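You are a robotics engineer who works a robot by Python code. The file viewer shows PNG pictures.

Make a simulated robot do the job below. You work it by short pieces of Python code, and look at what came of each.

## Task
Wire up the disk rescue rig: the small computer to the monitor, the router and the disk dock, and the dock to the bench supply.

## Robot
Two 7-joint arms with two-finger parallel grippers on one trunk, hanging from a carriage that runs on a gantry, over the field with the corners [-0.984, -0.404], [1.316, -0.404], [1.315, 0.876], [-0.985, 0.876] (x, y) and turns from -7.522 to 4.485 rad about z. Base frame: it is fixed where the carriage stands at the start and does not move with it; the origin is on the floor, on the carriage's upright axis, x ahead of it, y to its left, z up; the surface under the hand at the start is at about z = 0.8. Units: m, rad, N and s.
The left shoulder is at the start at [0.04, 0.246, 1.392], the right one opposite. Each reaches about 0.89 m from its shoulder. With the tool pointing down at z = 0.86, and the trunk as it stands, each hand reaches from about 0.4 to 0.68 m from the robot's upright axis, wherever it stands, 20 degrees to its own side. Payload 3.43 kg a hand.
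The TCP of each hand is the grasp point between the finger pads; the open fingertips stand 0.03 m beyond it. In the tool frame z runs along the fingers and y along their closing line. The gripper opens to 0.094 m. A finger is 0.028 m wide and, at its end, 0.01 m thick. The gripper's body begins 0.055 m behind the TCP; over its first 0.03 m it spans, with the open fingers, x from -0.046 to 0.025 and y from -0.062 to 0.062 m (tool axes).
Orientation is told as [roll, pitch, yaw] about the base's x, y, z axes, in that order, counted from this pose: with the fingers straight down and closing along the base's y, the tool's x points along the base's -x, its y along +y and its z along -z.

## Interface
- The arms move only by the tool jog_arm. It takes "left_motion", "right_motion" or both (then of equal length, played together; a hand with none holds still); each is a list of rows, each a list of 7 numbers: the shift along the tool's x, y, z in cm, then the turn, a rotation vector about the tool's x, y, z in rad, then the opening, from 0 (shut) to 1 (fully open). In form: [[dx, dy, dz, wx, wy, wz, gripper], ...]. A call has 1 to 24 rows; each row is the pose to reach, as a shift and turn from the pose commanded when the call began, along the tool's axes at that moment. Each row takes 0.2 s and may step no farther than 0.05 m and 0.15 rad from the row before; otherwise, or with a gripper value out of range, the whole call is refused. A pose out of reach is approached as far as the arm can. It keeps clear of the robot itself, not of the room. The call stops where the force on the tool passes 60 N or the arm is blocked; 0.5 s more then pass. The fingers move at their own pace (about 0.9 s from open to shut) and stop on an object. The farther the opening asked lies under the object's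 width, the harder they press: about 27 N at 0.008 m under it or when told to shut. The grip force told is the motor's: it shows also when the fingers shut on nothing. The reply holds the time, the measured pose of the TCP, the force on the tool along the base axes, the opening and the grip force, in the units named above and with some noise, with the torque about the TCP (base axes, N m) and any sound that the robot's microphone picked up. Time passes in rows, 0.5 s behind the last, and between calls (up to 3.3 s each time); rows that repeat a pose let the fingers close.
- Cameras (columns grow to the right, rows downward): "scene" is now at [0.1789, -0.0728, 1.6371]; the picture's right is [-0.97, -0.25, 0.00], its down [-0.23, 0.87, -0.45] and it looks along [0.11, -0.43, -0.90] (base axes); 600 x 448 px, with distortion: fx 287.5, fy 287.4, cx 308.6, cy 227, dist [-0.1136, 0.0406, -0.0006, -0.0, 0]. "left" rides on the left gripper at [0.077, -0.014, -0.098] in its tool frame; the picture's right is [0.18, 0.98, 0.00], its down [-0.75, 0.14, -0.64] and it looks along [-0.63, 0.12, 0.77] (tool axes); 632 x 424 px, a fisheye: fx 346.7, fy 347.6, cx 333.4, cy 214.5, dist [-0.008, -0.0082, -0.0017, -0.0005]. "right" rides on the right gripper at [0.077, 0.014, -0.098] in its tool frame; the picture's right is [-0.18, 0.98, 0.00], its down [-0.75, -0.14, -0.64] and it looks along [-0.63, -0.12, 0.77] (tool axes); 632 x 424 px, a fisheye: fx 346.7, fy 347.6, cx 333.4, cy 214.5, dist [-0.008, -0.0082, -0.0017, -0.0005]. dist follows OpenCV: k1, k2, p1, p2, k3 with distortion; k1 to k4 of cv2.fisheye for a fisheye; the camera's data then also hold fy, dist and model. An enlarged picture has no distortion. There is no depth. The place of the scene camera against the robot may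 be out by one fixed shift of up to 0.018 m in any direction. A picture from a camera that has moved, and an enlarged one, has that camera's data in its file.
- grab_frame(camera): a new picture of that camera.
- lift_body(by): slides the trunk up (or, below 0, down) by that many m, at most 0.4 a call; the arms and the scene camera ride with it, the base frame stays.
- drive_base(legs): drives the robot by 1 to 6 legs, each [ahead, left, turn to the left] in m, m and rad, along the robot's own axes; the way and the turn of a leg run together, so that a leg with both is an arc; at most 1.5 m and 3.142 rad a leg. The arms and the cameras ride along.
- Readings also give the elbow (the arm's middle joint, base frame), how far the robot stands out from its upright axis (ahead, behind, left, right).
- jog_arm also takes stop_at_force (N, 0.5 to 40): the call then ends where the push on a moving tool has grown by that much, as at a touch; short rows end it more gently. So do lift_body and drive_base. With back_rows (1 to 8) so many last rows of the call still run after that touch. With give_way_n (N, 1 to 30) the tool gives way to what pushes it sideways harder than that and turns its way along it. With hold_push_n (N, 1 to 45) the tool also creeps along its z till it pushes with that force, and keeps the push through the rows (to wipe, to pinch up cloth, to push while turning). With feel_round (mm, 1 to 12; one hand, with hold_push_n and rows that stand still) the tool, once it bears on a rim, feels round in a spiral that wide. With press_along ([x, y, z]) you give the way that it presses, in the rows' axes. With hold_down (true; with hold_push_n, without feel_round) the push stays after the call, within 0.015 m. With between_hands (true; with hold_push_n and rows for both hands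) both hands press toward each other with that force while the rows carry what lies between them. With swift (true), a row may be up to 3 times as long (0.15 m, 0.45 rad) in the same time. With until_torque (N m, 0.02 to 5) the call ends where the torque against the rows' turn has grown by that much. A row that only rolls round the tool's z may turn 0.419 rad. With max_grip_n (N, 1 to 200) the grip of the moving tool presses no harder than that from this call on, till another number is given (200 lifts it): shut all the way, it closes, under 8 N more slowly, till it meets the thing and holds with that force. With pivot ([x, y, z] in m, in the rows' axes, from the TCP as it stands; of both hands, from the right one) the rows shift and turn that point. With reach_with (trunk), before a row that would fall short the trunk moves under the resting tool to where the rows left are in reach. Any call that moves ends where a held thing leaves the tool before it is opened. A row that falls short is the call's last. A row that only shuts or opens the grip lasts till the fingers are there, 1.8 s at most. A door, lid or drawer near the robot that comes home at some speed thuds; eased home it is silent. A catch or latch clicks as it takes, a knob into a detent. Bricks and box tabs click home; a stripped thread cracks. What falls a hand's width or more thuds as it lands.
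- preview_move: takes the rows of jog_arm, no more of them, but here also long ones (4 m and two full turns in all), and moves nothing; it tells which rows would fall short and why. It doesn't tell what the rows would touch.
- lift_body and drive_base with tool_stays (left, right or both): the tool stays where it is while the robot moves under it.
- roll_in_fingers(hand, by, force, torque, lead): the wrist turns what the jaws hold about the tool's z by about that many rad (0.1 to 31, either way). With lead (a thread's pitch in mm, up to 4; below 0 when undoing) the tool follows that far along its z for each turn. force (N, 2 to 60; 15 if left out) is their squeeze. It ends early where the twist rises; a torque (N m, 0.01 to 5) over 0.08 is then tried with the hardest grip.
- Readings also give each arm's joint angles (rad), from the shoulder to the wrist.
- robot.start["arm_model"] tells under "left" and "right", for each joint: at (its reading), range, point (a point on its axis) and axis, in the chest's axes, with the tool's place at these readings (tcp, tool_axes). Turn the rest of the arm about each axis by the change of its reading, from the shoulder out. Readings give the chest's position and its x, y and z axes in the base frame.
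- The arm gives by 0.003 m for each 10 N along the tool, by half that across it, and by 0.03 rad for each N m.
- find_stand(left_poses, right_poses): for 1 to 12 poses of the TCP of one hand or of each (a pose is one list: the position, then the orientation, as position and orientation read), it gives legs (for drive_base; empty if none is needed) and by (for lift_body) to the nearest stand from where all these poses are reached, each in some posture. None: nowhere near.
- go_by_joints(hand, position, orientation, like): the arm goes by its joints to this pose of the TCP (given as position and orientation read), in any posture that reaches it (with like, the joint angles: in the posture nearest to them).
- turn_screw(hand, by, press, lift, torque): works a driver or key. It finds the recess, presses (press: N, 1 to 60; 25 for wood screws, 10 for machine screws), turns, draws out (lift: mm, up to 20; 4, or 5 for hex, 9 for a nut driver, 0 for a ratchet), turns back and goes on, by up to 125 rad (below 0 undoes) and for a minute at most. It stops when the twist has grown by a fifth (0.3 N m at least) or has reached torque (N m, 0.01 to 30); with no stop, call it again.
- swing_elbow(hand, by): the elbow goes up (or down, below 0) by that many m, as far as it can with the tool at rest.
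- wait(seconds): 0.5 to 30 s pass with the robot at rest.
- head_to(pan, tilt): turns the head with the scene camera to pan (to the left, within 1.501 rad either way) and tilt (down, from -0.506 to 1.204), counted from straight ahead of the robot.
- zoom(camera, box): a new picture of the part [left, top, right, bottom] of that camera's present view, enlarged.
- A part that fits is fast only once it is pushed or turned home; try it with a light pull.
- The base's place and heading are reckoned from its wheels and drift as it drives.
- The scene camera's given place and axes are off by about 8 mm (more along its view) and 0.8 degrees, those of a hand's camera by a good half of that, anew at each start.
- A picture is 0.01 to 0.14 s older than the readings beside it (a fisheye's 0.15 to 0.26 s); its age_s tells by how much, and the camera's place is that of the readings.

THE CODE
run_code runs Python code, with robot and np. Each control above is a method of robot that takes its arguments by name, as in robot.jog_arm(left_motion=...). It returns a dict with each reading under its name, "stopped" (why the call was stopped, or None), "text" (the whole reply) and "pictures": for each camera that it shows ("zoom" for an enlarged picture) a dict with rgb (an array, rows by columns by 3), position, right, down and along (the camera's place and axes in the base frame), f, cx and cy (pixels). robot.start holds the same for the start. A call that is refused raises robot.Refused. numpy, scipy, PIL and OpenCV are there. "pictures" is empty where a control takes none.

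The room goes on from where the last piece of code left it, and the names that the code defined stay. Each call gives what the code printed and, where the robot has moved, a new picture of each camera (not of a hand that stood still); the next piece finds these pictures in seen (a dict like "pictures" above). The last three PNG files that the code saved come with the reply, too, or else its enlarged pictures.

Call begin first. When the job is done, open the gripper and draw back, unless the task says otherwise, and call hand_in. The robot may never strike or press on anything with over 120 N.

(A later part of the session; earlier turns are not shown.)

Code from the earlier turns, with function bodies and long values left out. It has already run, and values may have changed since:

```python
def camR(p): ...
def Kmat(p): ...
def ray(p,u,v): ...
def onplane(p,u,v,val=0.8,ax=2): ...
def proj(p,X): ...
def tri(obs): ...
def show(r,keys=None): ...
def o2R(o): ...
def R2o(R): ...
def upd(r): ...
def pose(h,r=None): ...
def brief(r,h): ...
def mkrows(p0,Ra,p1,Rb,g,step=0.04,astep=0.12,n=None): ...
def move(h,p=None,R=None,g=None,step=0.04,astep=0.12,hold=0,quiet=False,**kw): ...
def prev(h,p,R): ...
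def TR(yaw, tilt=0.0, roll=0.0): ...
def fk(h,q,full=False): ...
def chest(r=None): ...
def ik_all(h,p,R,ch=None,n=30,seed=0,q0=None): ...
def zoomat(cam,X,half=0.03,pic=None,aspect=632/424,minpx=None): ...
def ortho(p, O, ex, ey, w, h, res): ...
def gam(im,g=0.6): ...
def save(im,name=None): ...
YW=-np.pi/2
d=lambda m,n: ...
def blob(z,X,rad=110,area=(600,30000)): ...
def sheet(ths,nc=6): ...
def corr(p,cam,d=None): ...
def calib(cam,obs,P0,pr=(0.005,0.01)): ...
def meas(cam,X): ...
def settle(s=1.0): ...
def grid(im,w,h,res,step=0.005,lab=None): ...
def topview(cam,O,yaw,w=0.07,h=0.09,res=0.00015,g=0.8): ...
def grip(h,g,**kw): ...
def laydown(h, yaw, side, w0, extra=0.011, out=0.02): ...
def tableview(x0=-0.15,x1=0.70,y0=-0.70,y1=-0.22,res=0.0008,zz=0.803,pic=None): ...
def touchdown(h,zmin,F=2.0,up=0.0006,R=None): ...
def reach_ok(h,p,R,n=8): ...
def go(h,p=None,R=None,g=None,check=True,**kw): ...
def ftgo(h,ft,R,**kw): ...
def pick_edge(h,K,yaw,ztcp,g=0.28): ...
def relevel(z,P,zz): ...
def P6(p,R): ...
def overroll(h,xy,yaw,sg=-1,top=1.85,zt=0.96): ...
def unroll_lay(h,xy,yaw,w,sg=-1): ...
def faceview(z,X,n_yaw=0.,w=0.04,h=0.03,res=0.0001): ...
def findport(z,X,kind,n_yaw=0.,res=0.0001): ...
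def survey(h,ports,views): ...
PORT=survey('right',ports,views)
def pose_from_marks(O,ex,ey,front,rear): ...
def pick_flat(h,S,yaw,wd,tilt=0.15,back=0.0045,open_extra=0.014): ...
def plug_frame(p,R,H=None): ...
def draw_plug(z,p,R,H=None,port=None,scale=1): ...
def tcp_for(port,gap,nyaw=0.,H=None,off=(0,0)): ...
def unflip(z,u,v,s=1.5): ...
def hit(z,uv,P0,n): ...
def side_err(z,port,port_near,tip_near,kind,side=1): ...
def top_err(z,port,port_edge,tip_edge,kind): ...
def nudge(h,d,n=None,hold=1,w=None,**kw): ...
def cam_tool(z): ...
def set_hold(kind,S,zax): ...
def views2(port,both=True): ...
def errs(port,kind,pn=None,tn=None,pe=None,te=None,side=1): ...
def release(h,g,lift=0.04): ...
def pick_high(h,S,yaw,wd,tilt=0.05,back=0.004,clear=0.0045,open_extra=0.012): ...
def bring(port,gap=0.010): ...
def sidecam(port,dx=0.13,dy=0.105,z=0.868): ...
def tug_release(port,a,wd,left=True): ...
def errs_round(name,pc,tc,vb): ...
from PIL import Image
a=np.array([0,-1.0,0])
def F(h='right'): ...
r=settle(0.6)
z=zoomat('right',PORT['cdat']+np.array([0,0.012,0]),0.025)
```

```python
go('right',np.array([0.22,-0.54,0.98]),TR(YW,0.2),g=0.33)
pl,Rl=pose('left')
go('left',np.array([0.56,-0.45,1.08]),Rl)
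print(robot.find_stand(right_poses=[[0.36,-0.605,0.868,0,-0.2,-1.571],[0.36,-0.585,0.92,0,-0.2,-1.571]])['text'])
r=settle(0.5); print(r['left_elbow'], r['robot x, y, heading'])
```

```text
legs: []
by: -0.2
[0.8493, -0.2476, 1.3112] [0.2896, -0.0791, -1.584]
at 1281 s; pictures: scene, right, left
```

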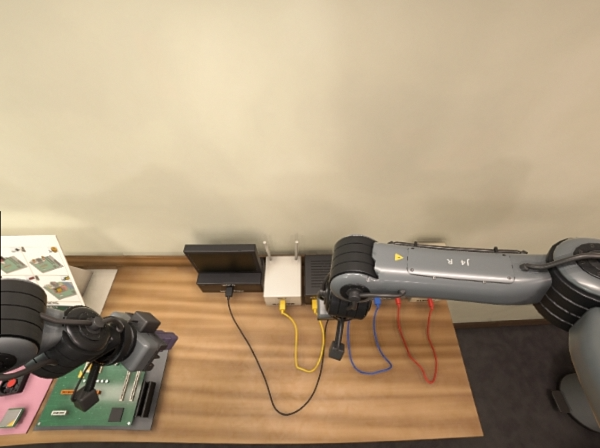

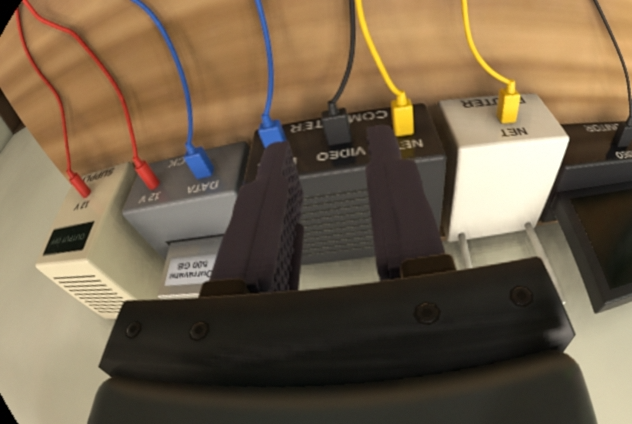

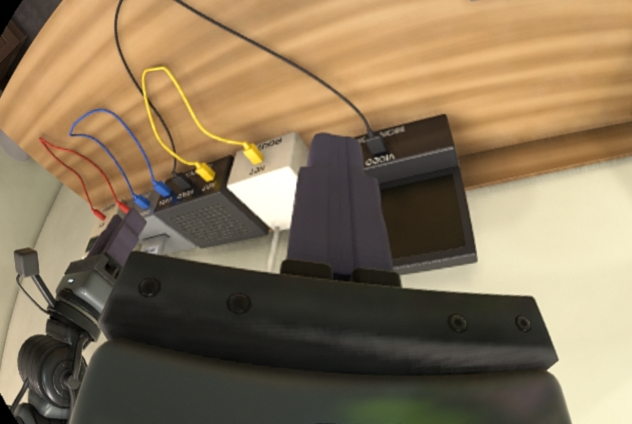

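```python
r=robot.drive_base(legs=[[-0.065,0.2,0]]); upd(r)
print(r['stopped'], r['robot x, y, heading'], pose('right')[0], pose('left')[0])
go('right',np.array([0.3594,-0.59,0.915]),TR(YW,0.2))
settle(1.0)
Pr=PORT['rout']; print(Pr)
O=Pr+np.array([0,0.012,0.0068])
z,ex,ey=topview('right',O,YW,w=0.06,h=0.07,res=0.0001,g=O[2])
print(O,ex,ey,pose('right')[0])
```

```text
None [0.4977, -0.0206, -1.581] [ 0.4268 -0.4758  0.9797] [ 0.7646 -0.3844  1.0776]
[ 0.3594 -0.623   0.841 ]
[ 0.3594 -0.611   0.8478] [-1. -0.  0.] [ 0. -1.  0.] [ 0.361  -0.5901  0.9152]
at 1287 s; pictures: scene, right, left, v138.png
```

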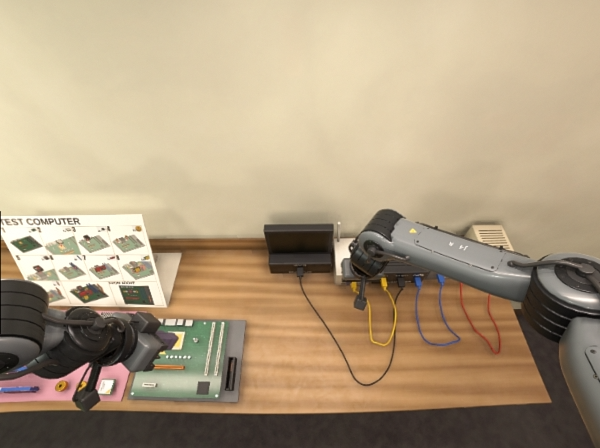

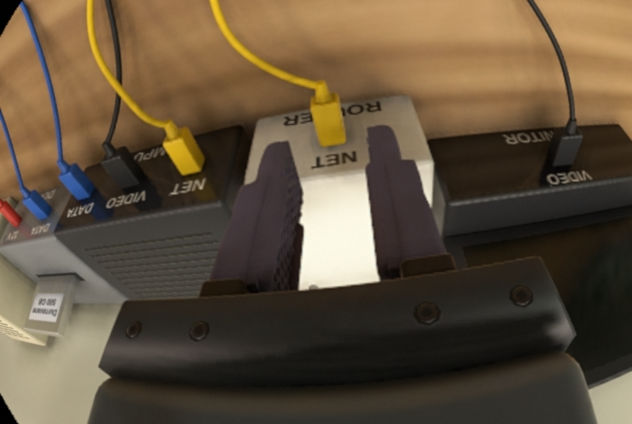

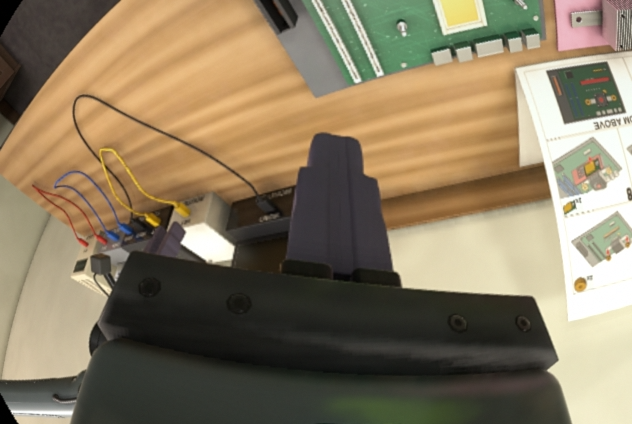

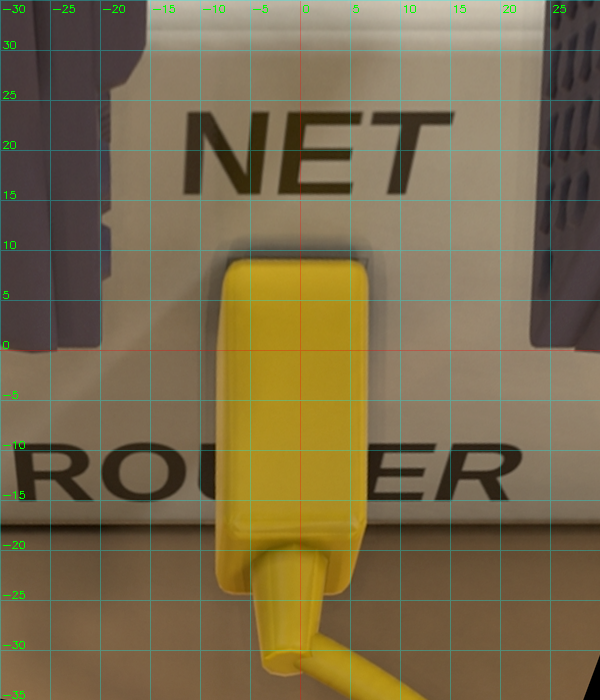

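```python
p=pose('right')[0]
tgt=np.array([0.3597,-0.594,0.885])
nudge('right',tgt-p,n=8,stop_at_force=4); settle(0.6)
p=pose('right')[0]
tgt=np.array([0.3597,-0.594,0.867])
nudge('right',tgt-p,n=8,stop_at_force=3); settle(0.8)
print(pose('right')[0])
z=zoomat('right',np.array([0.3597,-0.607,0.845]),0.025); Image.fromarray(z['rgb'][::-1,::-1]).save('c.png')
```

```text
moved [ -3.3  -4.1 -31.3] p [0.3577, -0.5942, 0.8839] o [0.001, -0.198, -1.573] F [0.3, -0.7, -0.4] [-0.3, 0.0, 0.1] T [0.02, 0.0, -0.02] []
moved [  1.2   1.  -14.9] p [0.3588, -0.5932, 0.869] o [0.001, -0.198, -1.573] F [0.6, -0.9, -0.1] [0.1, 0.0, 0.5] T [0.0, 0.0, 0.03] []
[ 0.3587 -0.5932  0.869 ]
at 1294 s; pictures: scene, right, c.png
```

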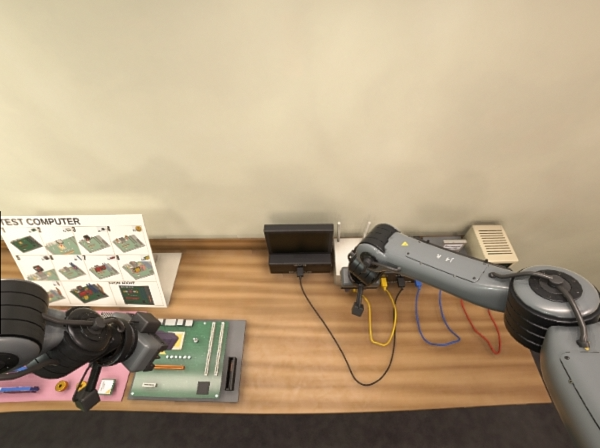

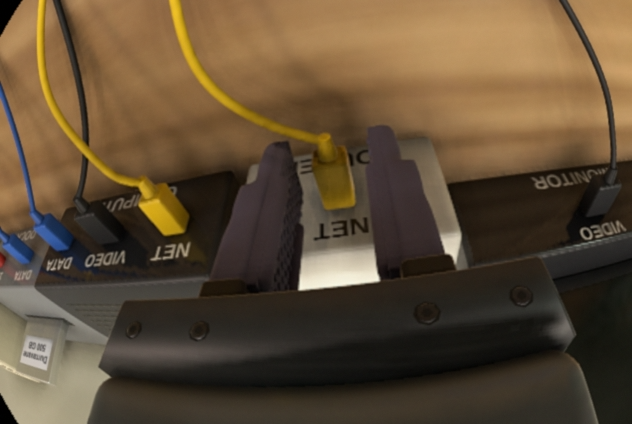

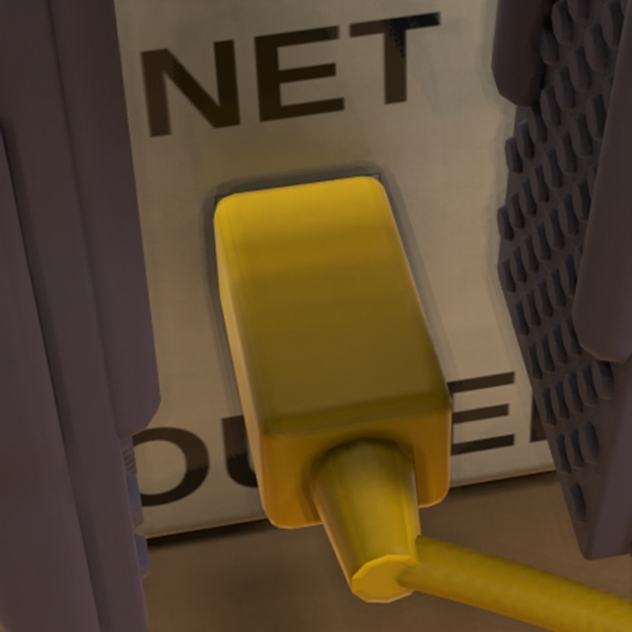

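```python
nudge('right',np.array([0.0004,0,-0.0012]),n=2); settle(0.6)
grip('right',0.0,max_grip_n=7)
print(F())
grip('right',0.0,max_grip_n=200)
f=F(); print(f, pose('right')[0])
if abs(f[0])>3:
    nudge('right',np.array([np.sign(f[0])*0.0006,0,0]),n=2); print(F())
r=nudge('right',a*0.010,n=18,stop_at_force=15)
print(F(),pose('right')[0])
z=zoomat('right',np.array([0.3597,-0.607,0.845]),0.025); Image.fromarray(z['rgb'][::-1,::-1]).save('c.png')
```

```text
moved [-0.1 -0.1 -3.5] p [0.3586, -0.5933, 0.8655] o [0.001, -0.198, -1.573] F [-0.3, 0.1, 0.1] [0.0, -0.4, -0.1] T [-0.06, 0.0, -0.05] []
t=1298.7 right p=[0.3582, -0.5932, 0.8658] o=[-0.004, -0.196, -1.576] F=[-2.4, -0.1, -0.1] T=[-0.01, 0.05, -0.06] w=0.0145 gf=4.4 stopped=None
[-2.6   0.46  0.72]
t=1300.7 right p=[0.3581, -0.5932, 0.8659] o=[0.002, -0.195, -1.576] F=[-2.3, 0.4, 0.5] T=[0.03, 0.05, -0.04] w=0.0139 gf=22.9 stopped=None
[-2.28  0.23  0.19] [ 0.3581 -0.5932  0.8659]
moved [ 0.2 -0.2  0. ] p [0.3583, -0.5934, 0.8659] o [-0.004, -0.193, -1.572] F [-1.7, 4.5, 1.6] [-3.4, 4.4, 4.0] T [0.06, 0.09, -0.05] ["stopped in row 10 (right hand): the force on the tool changed by as much as was asked; the commanded pose now lies on the row's line, as far along as the tool got"]
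[-2.69  4.08  4.11] [ 0.3583 -0.5934  0.8659]
at 1305 s; pictures: scene, right, c.png
```

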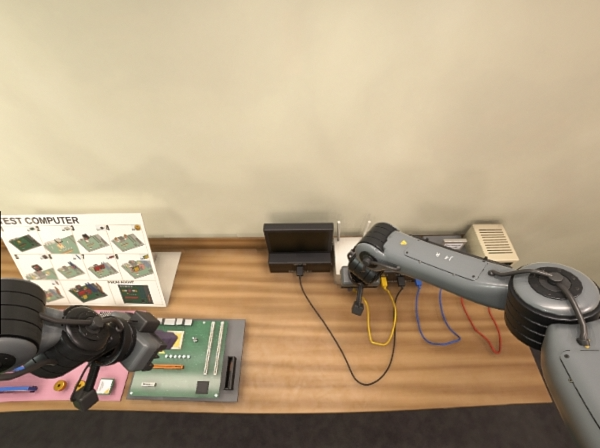

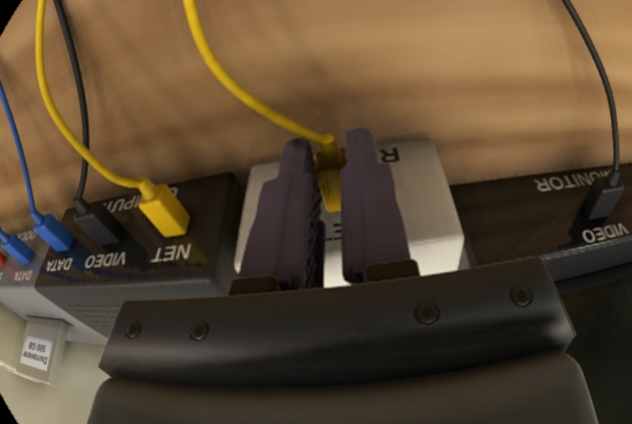

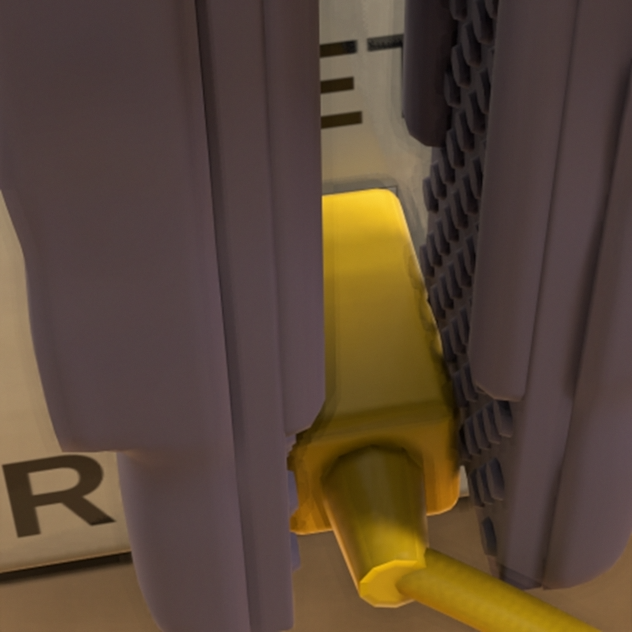

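```python
for i in range(6):
    f=F(); print('f',f,pose('right')[0])
    if f[1]>14: break
    d=np.array([np.clip(f[0]*0.0002,-0.0006,0.0006),-0.0015,np.clip(f[2]*0.00015,-0.0006,0.0006)])
    r=nudge('right',d,n=3)
print(F(),pose('right')[0])
z=zoomat('right',np.array([0.3597,-0.607,0.845]),0.025); Image.fromarray(z['rgb'][::-1,::-1]).save('c.png')
```

```text
f [-2.78  4.72  4.02] [ 0.3583 -0.5934  0.8659]
moved [0. 0. 0.] p [0.3583, -0.5934, 0.8659] o [-0.004, -0.193, -1.572] F [-3.1, 3.0, 2.1] [-3.1, 3.5, 2.2] T [0.04, 0.06, -0.06] []
f [-2.68  3.68  1.87] [ 0.3583 -0.5934  0.8659]
moved [-0.2 -0.1  0.1] p [0.3581, -0.5935, 0.866] o [-0.002, -0.192, -1.574] F [-1.0, 7.1, 3.9] [-1.1, 7.8, 3.2] T [0.13, 0.04, -0.03] []
f [-1.22  7.51  3.39] [ 0.3581 -0.5936  0.866 ]
moved [1.5 0.9 0.5] p [0.3596, -0.5927, 0.8665] o [-0.002, -0.185, -1.572] F [-0.9, 9.8, 3.1] [-1.3, 9.8, 2.4] T [0.23, 0.01, -0.03] []
f [-0.79 10.5   2.92] [ 0.3596 -0.5927  0.8665]
moved [ 0.  -0.2  0.1] p [0.3596, -0.5929, 0.8666] o [-0.002, -0.183, -1.572] F [0.1, 12.3, 3.6] [-1.8, 11.4, 3.5] T [0.21, 0.03, -0.02] []
f [-1.41 11.7   4.05] [ 0.3596 -0.5929  0.8666]
moved [ 0.1 -2.2  0.5] p [0.3597, -0.5951, 0.8671] o [-0.002, -0.18, -1.571] F [-1.4, 10.0, 1.3] [-1.0, 10.6, 1.5] T [0.29, 0.0, 0.0] []
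f [-1.23 10.13  1.01] [ 0.3597 -0.5951  0.8671]
moved [-0.2 -0.1  0.1] p [0.3595, -0.5952, 0.8672] o [0.0, -0.179, -1.57] F [0.1, 11.3, 0.6] [0.3, 11.2, 0.8] T [0.34, -0.02, 0.01] []
[-0.03 11.2  -0.33] [ 0.3595 -0.5952  0.8672]
at 1320 s; pictures: scene, c.png
```

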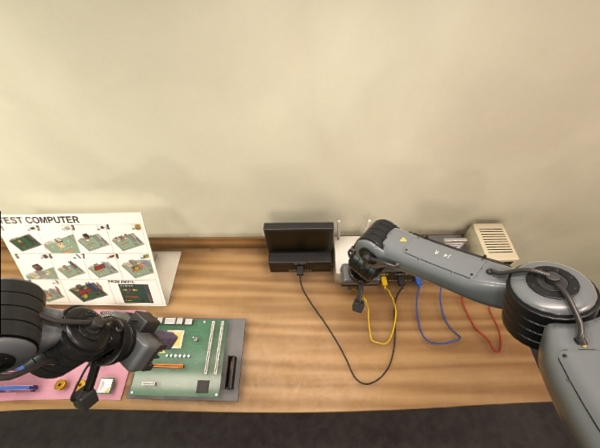

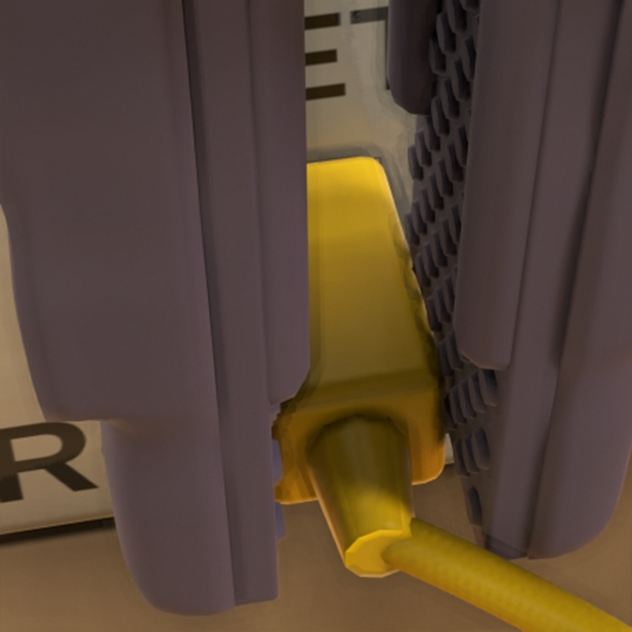

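```python
Image.fromarray(robot.grab_frame(camera='right')['pictures']['right']['rgb']).save('a.png')
for i in range(6):
    f=F(); print('f',f,pose('right')[0])
    if f[1]<4: break
    d=np.array([np.clip(f[0]*0.0002,-0.0006,0.0006),0.0015,np.clip(f[2]*0.00015,-0.0006,0.0006)])
    r=nudge('right',d,n=3)
grip('right',0.33); settle(0.6)
pr,Rr=pose('right')
go('right',pr-Rr[:,2]*0.048,Rr)
settle(1.0)
z,ex,ey=topview('right',O,YW,w=0.06,h=0.07,res=0.0001,g=O[2])
```

```text
f [ 0.43 11.3  -0.33] [ 0.3595 -0.5952  0.8672]
moved [ 0.1  0.  -0.1] p [0.3596, -0.5952, 0.8671] o [-0.003, -0.18, -1.569] F [-0.1, 11.7, 1.6] [-0.7, 10.5, 1.3] T [0.28, 0.03, -0.02] []
f [-1.23 10.05  1.11] [ 0.3596 -0.5952  0.8671]
moved [-0.2  0.   0. ] p [0.3594, -0.5952, 0.8671] o [-0.001, -0.181, -1.567] F [1.1, 5.2, -3.6] [0.7, 5.1, -3.9] T [0.33, 0.04, 0.06] []
f [ 0.74  5.46 -3.17] [ 0.3594 -0.5952  0.8671]
moved [ 0.   0.1 -0.1] p [0.3594, -0.5951, 0.867] o [-0.001, -0.185, -1.572] F [0.7, 5.4, -1.0] [0.4, 5.0, -1.3] T [0.25, -0.03, 0.04] []
f [ 0.38  5.29 -1.4 ] [ 0.3594 -0.5951  0.867 ]
moved [ 0.   0.1 -0.1] p [0.3594, -0.595, 0.8669] o [-0.001, -0.188, -1.57] F [0.0, 1.3, -4.4] [0.7, 2.0, -5.0] T [0.26, -0.01, 0.02] []
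f [ 1.62  2.27 -4.6 ] [ 0.3594 -0.595   0.8669]
t=1331.8 right p=[0.3588, -0.5952, 0.867] o=[0.001, -0.185, -1.571] F=[0.4, 0.4, 0.0] T=[0.03, 0.02, 0.0] w=0.0309 gf=0.1 stopped=None
at 1335 s; pictures: scene, right, a.png, v139.png
```

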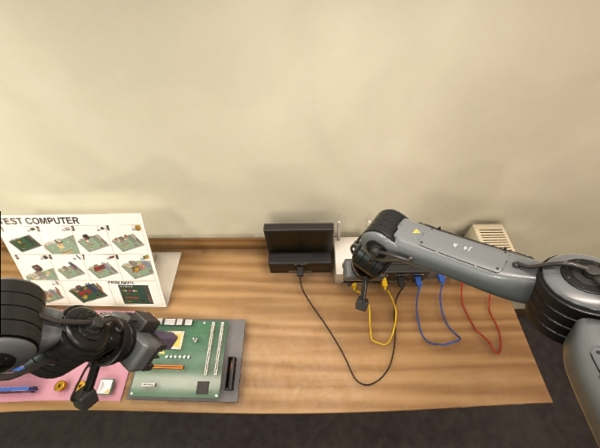

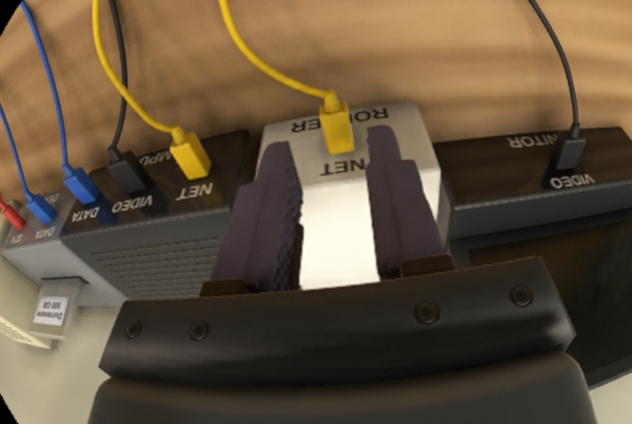

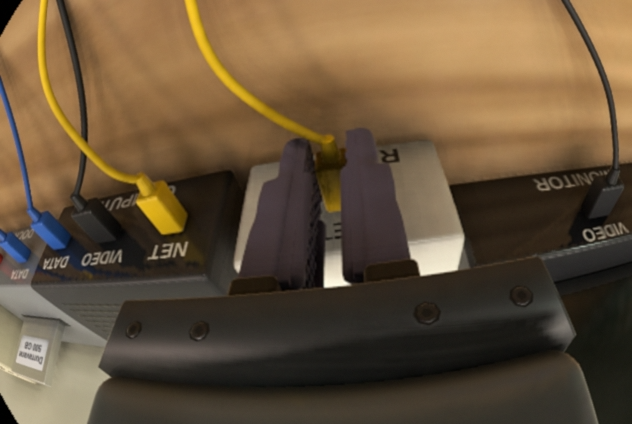

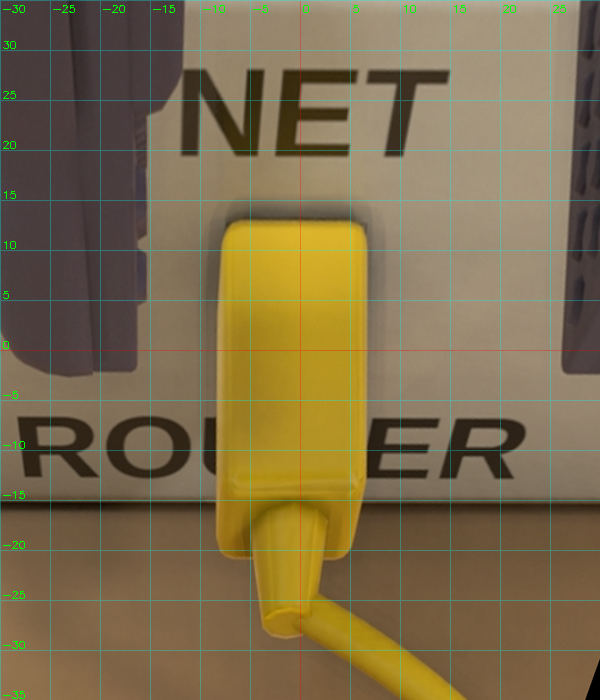

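```python
go('right',np.array([0.33,-0.57,0.97]),TR(YW,0.2),g=0.7)
try:
    go('right',np.array([0.315,-0.59,0.965]),TR(0.0,0.35))
    go('right',np.array([0.315,-0.614,0.955]),TR(0.0,0.35))
except Exception as e: print(e)
settle(1.0)
z=zoomat('right',PORT['rout']+np.array([0,0.010,0]),0.025); Image.fromarray(z['rgb']).save('rout.png')
```

```text
at 1344 s; pictures: scene, right, rout.png
```

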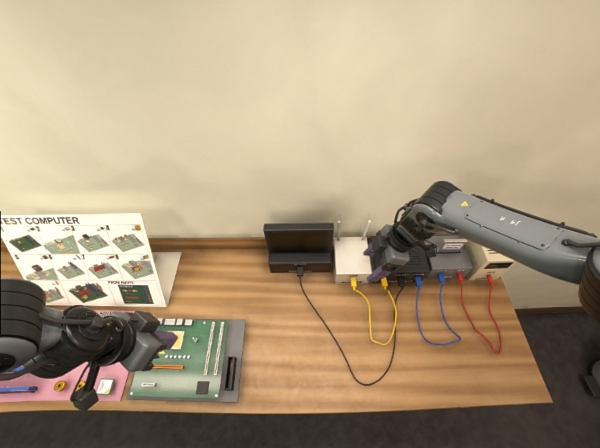

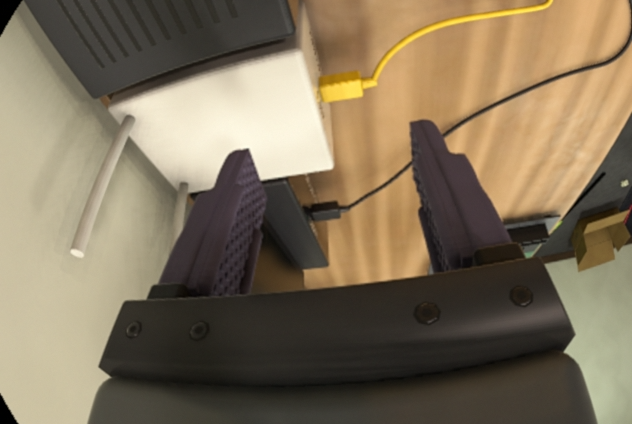

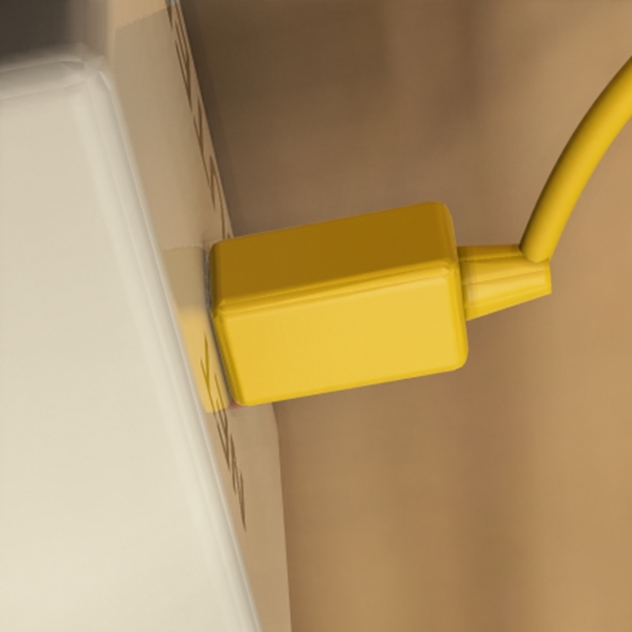

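```python
go('right',np.array([0.25,-0.57,1.0]),TR(0.0,0.2))
try:
    go('right',np.array([-0.03,-0.60,1.0]),TR(0.0,0.05))
except Exception as e: print(e)
settle(1.0)
print(pose('right')[0])
for n in ('s12','d12','ddat'):
    z=zoomat('right',PORT[n]+np.array([0,0.010,0]),0.025); Image.fromarray(z['rgb']).save(n+'.png')
```

```text
[-0.027  -0.6003  1.0013]
at 1350 s; pictures: scene, right, s12.png, d12.png, ddat.png
```

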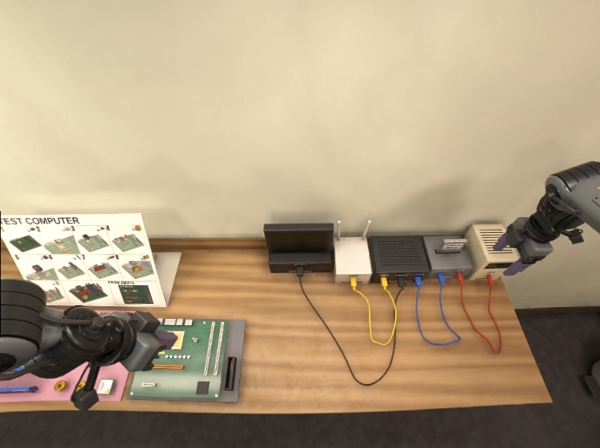

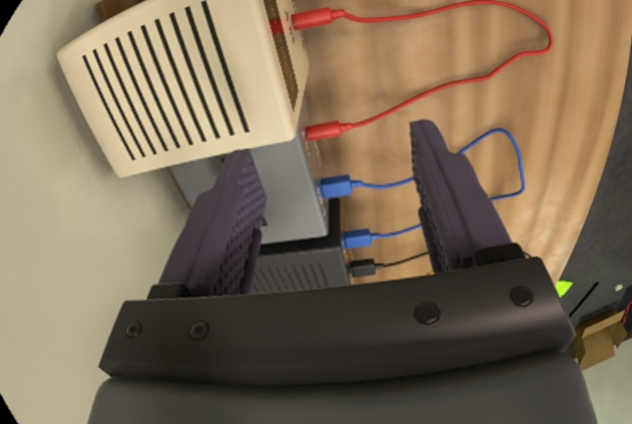

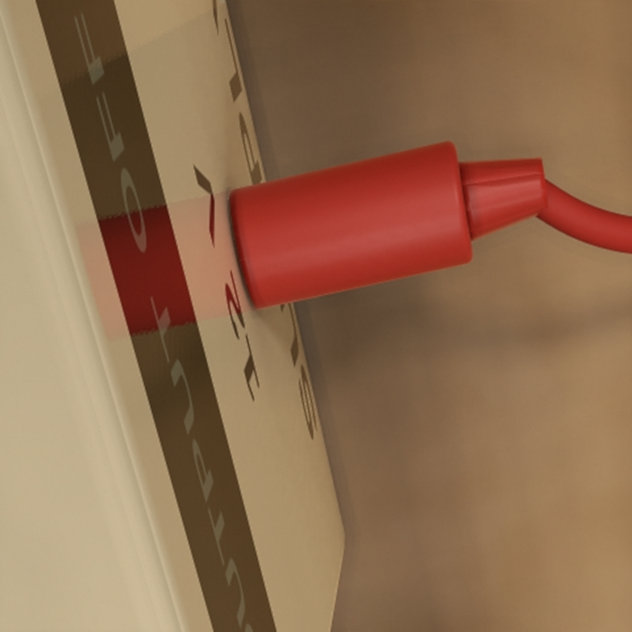

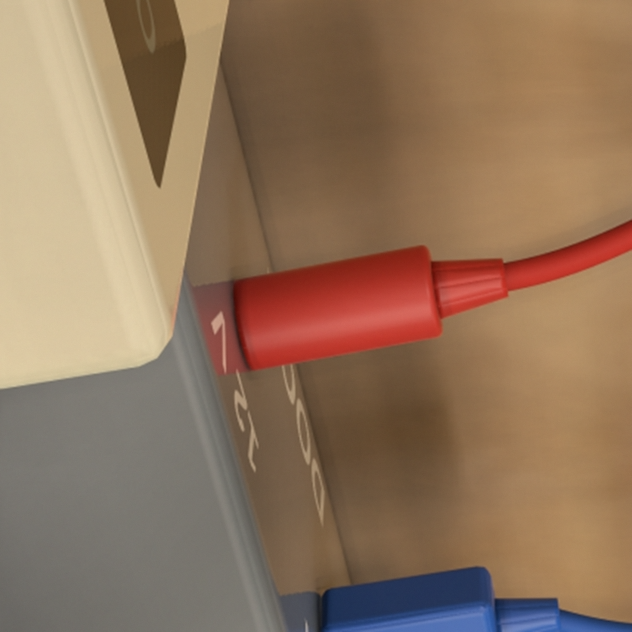

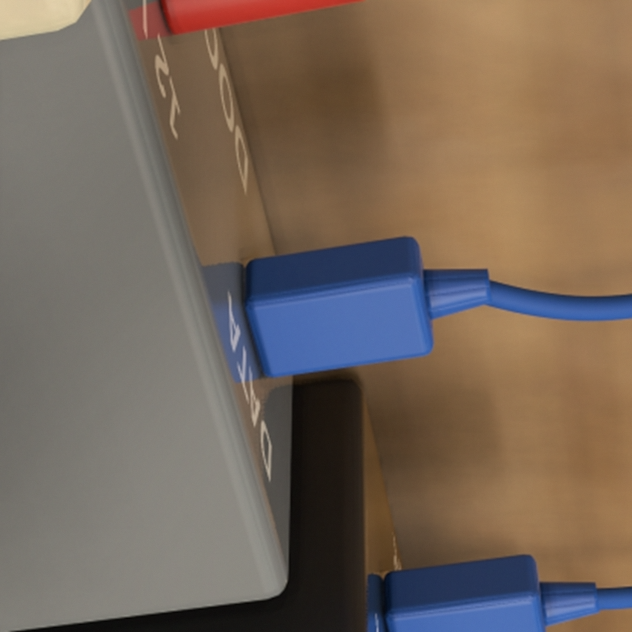

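```python
go('right',np.array([0.10,-0.42,1.08]),TR(-0.9,0.2),g=1.0)
grip('left',1.0)
r=settle(2.0)
print(r['left_position'],r['right_position'],r['left_width'],r['right_width'],r['left_mean force'],r['right_mean force'])
z=robot.zoom(camera='scene',box=[245,195,545,400])
Image.fromarray(z['pictures']['zoom']['rgb']).save('final.png')
```

```text
t=1355.2 left p=[0.7665, -0.385, 1.0789] o=[0.003, -0.3, -2.172] F=[-1.3, 0.4, 1.1] T=[-0.04, 0.0, 0.01] w=0.0935 gf=0.1 stopped=None
[0.7665, -0.385, 1.0789] [0.0986, -0.4206, 1.0806] 0.0935 0.0939 [0.21, 0.02, 0.09] [-0.14, 0.05, -0.13]
at 1357 s; pictures: scene, right, left, final.png
```

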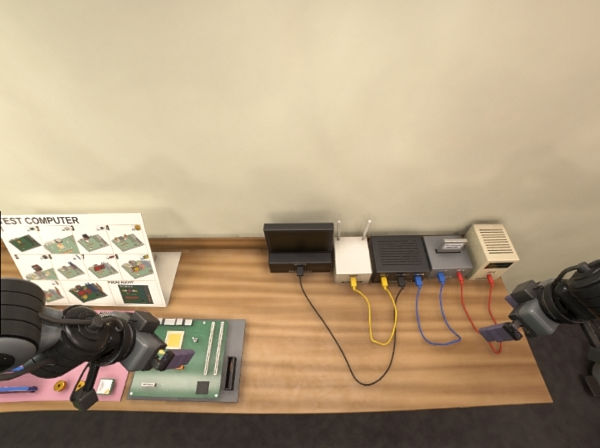

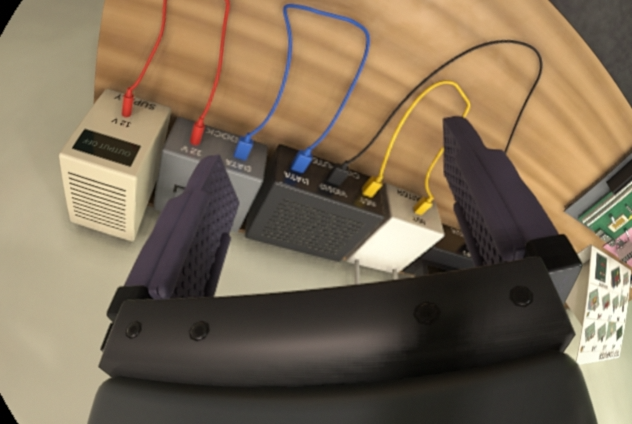

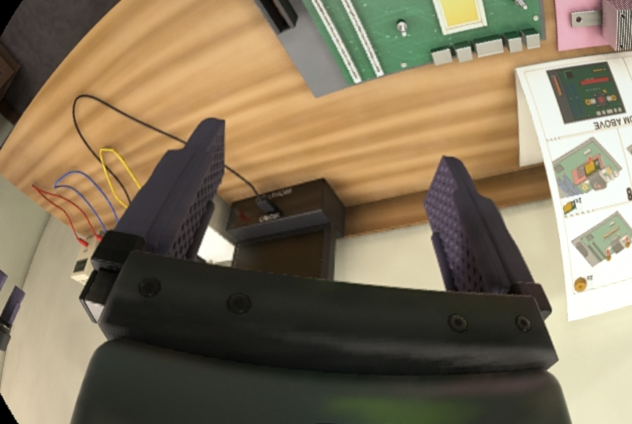

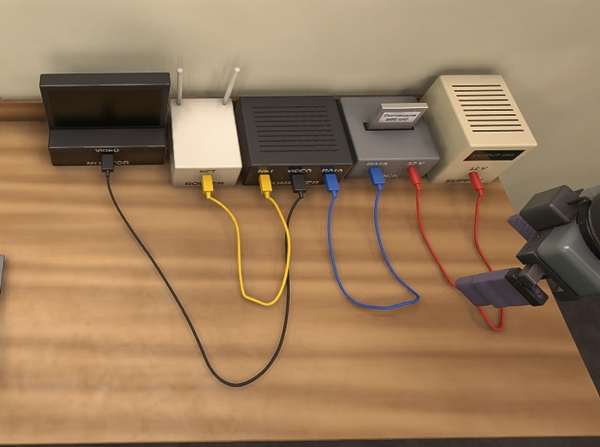

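Request:
hand_in()

```text
Handed in.
```

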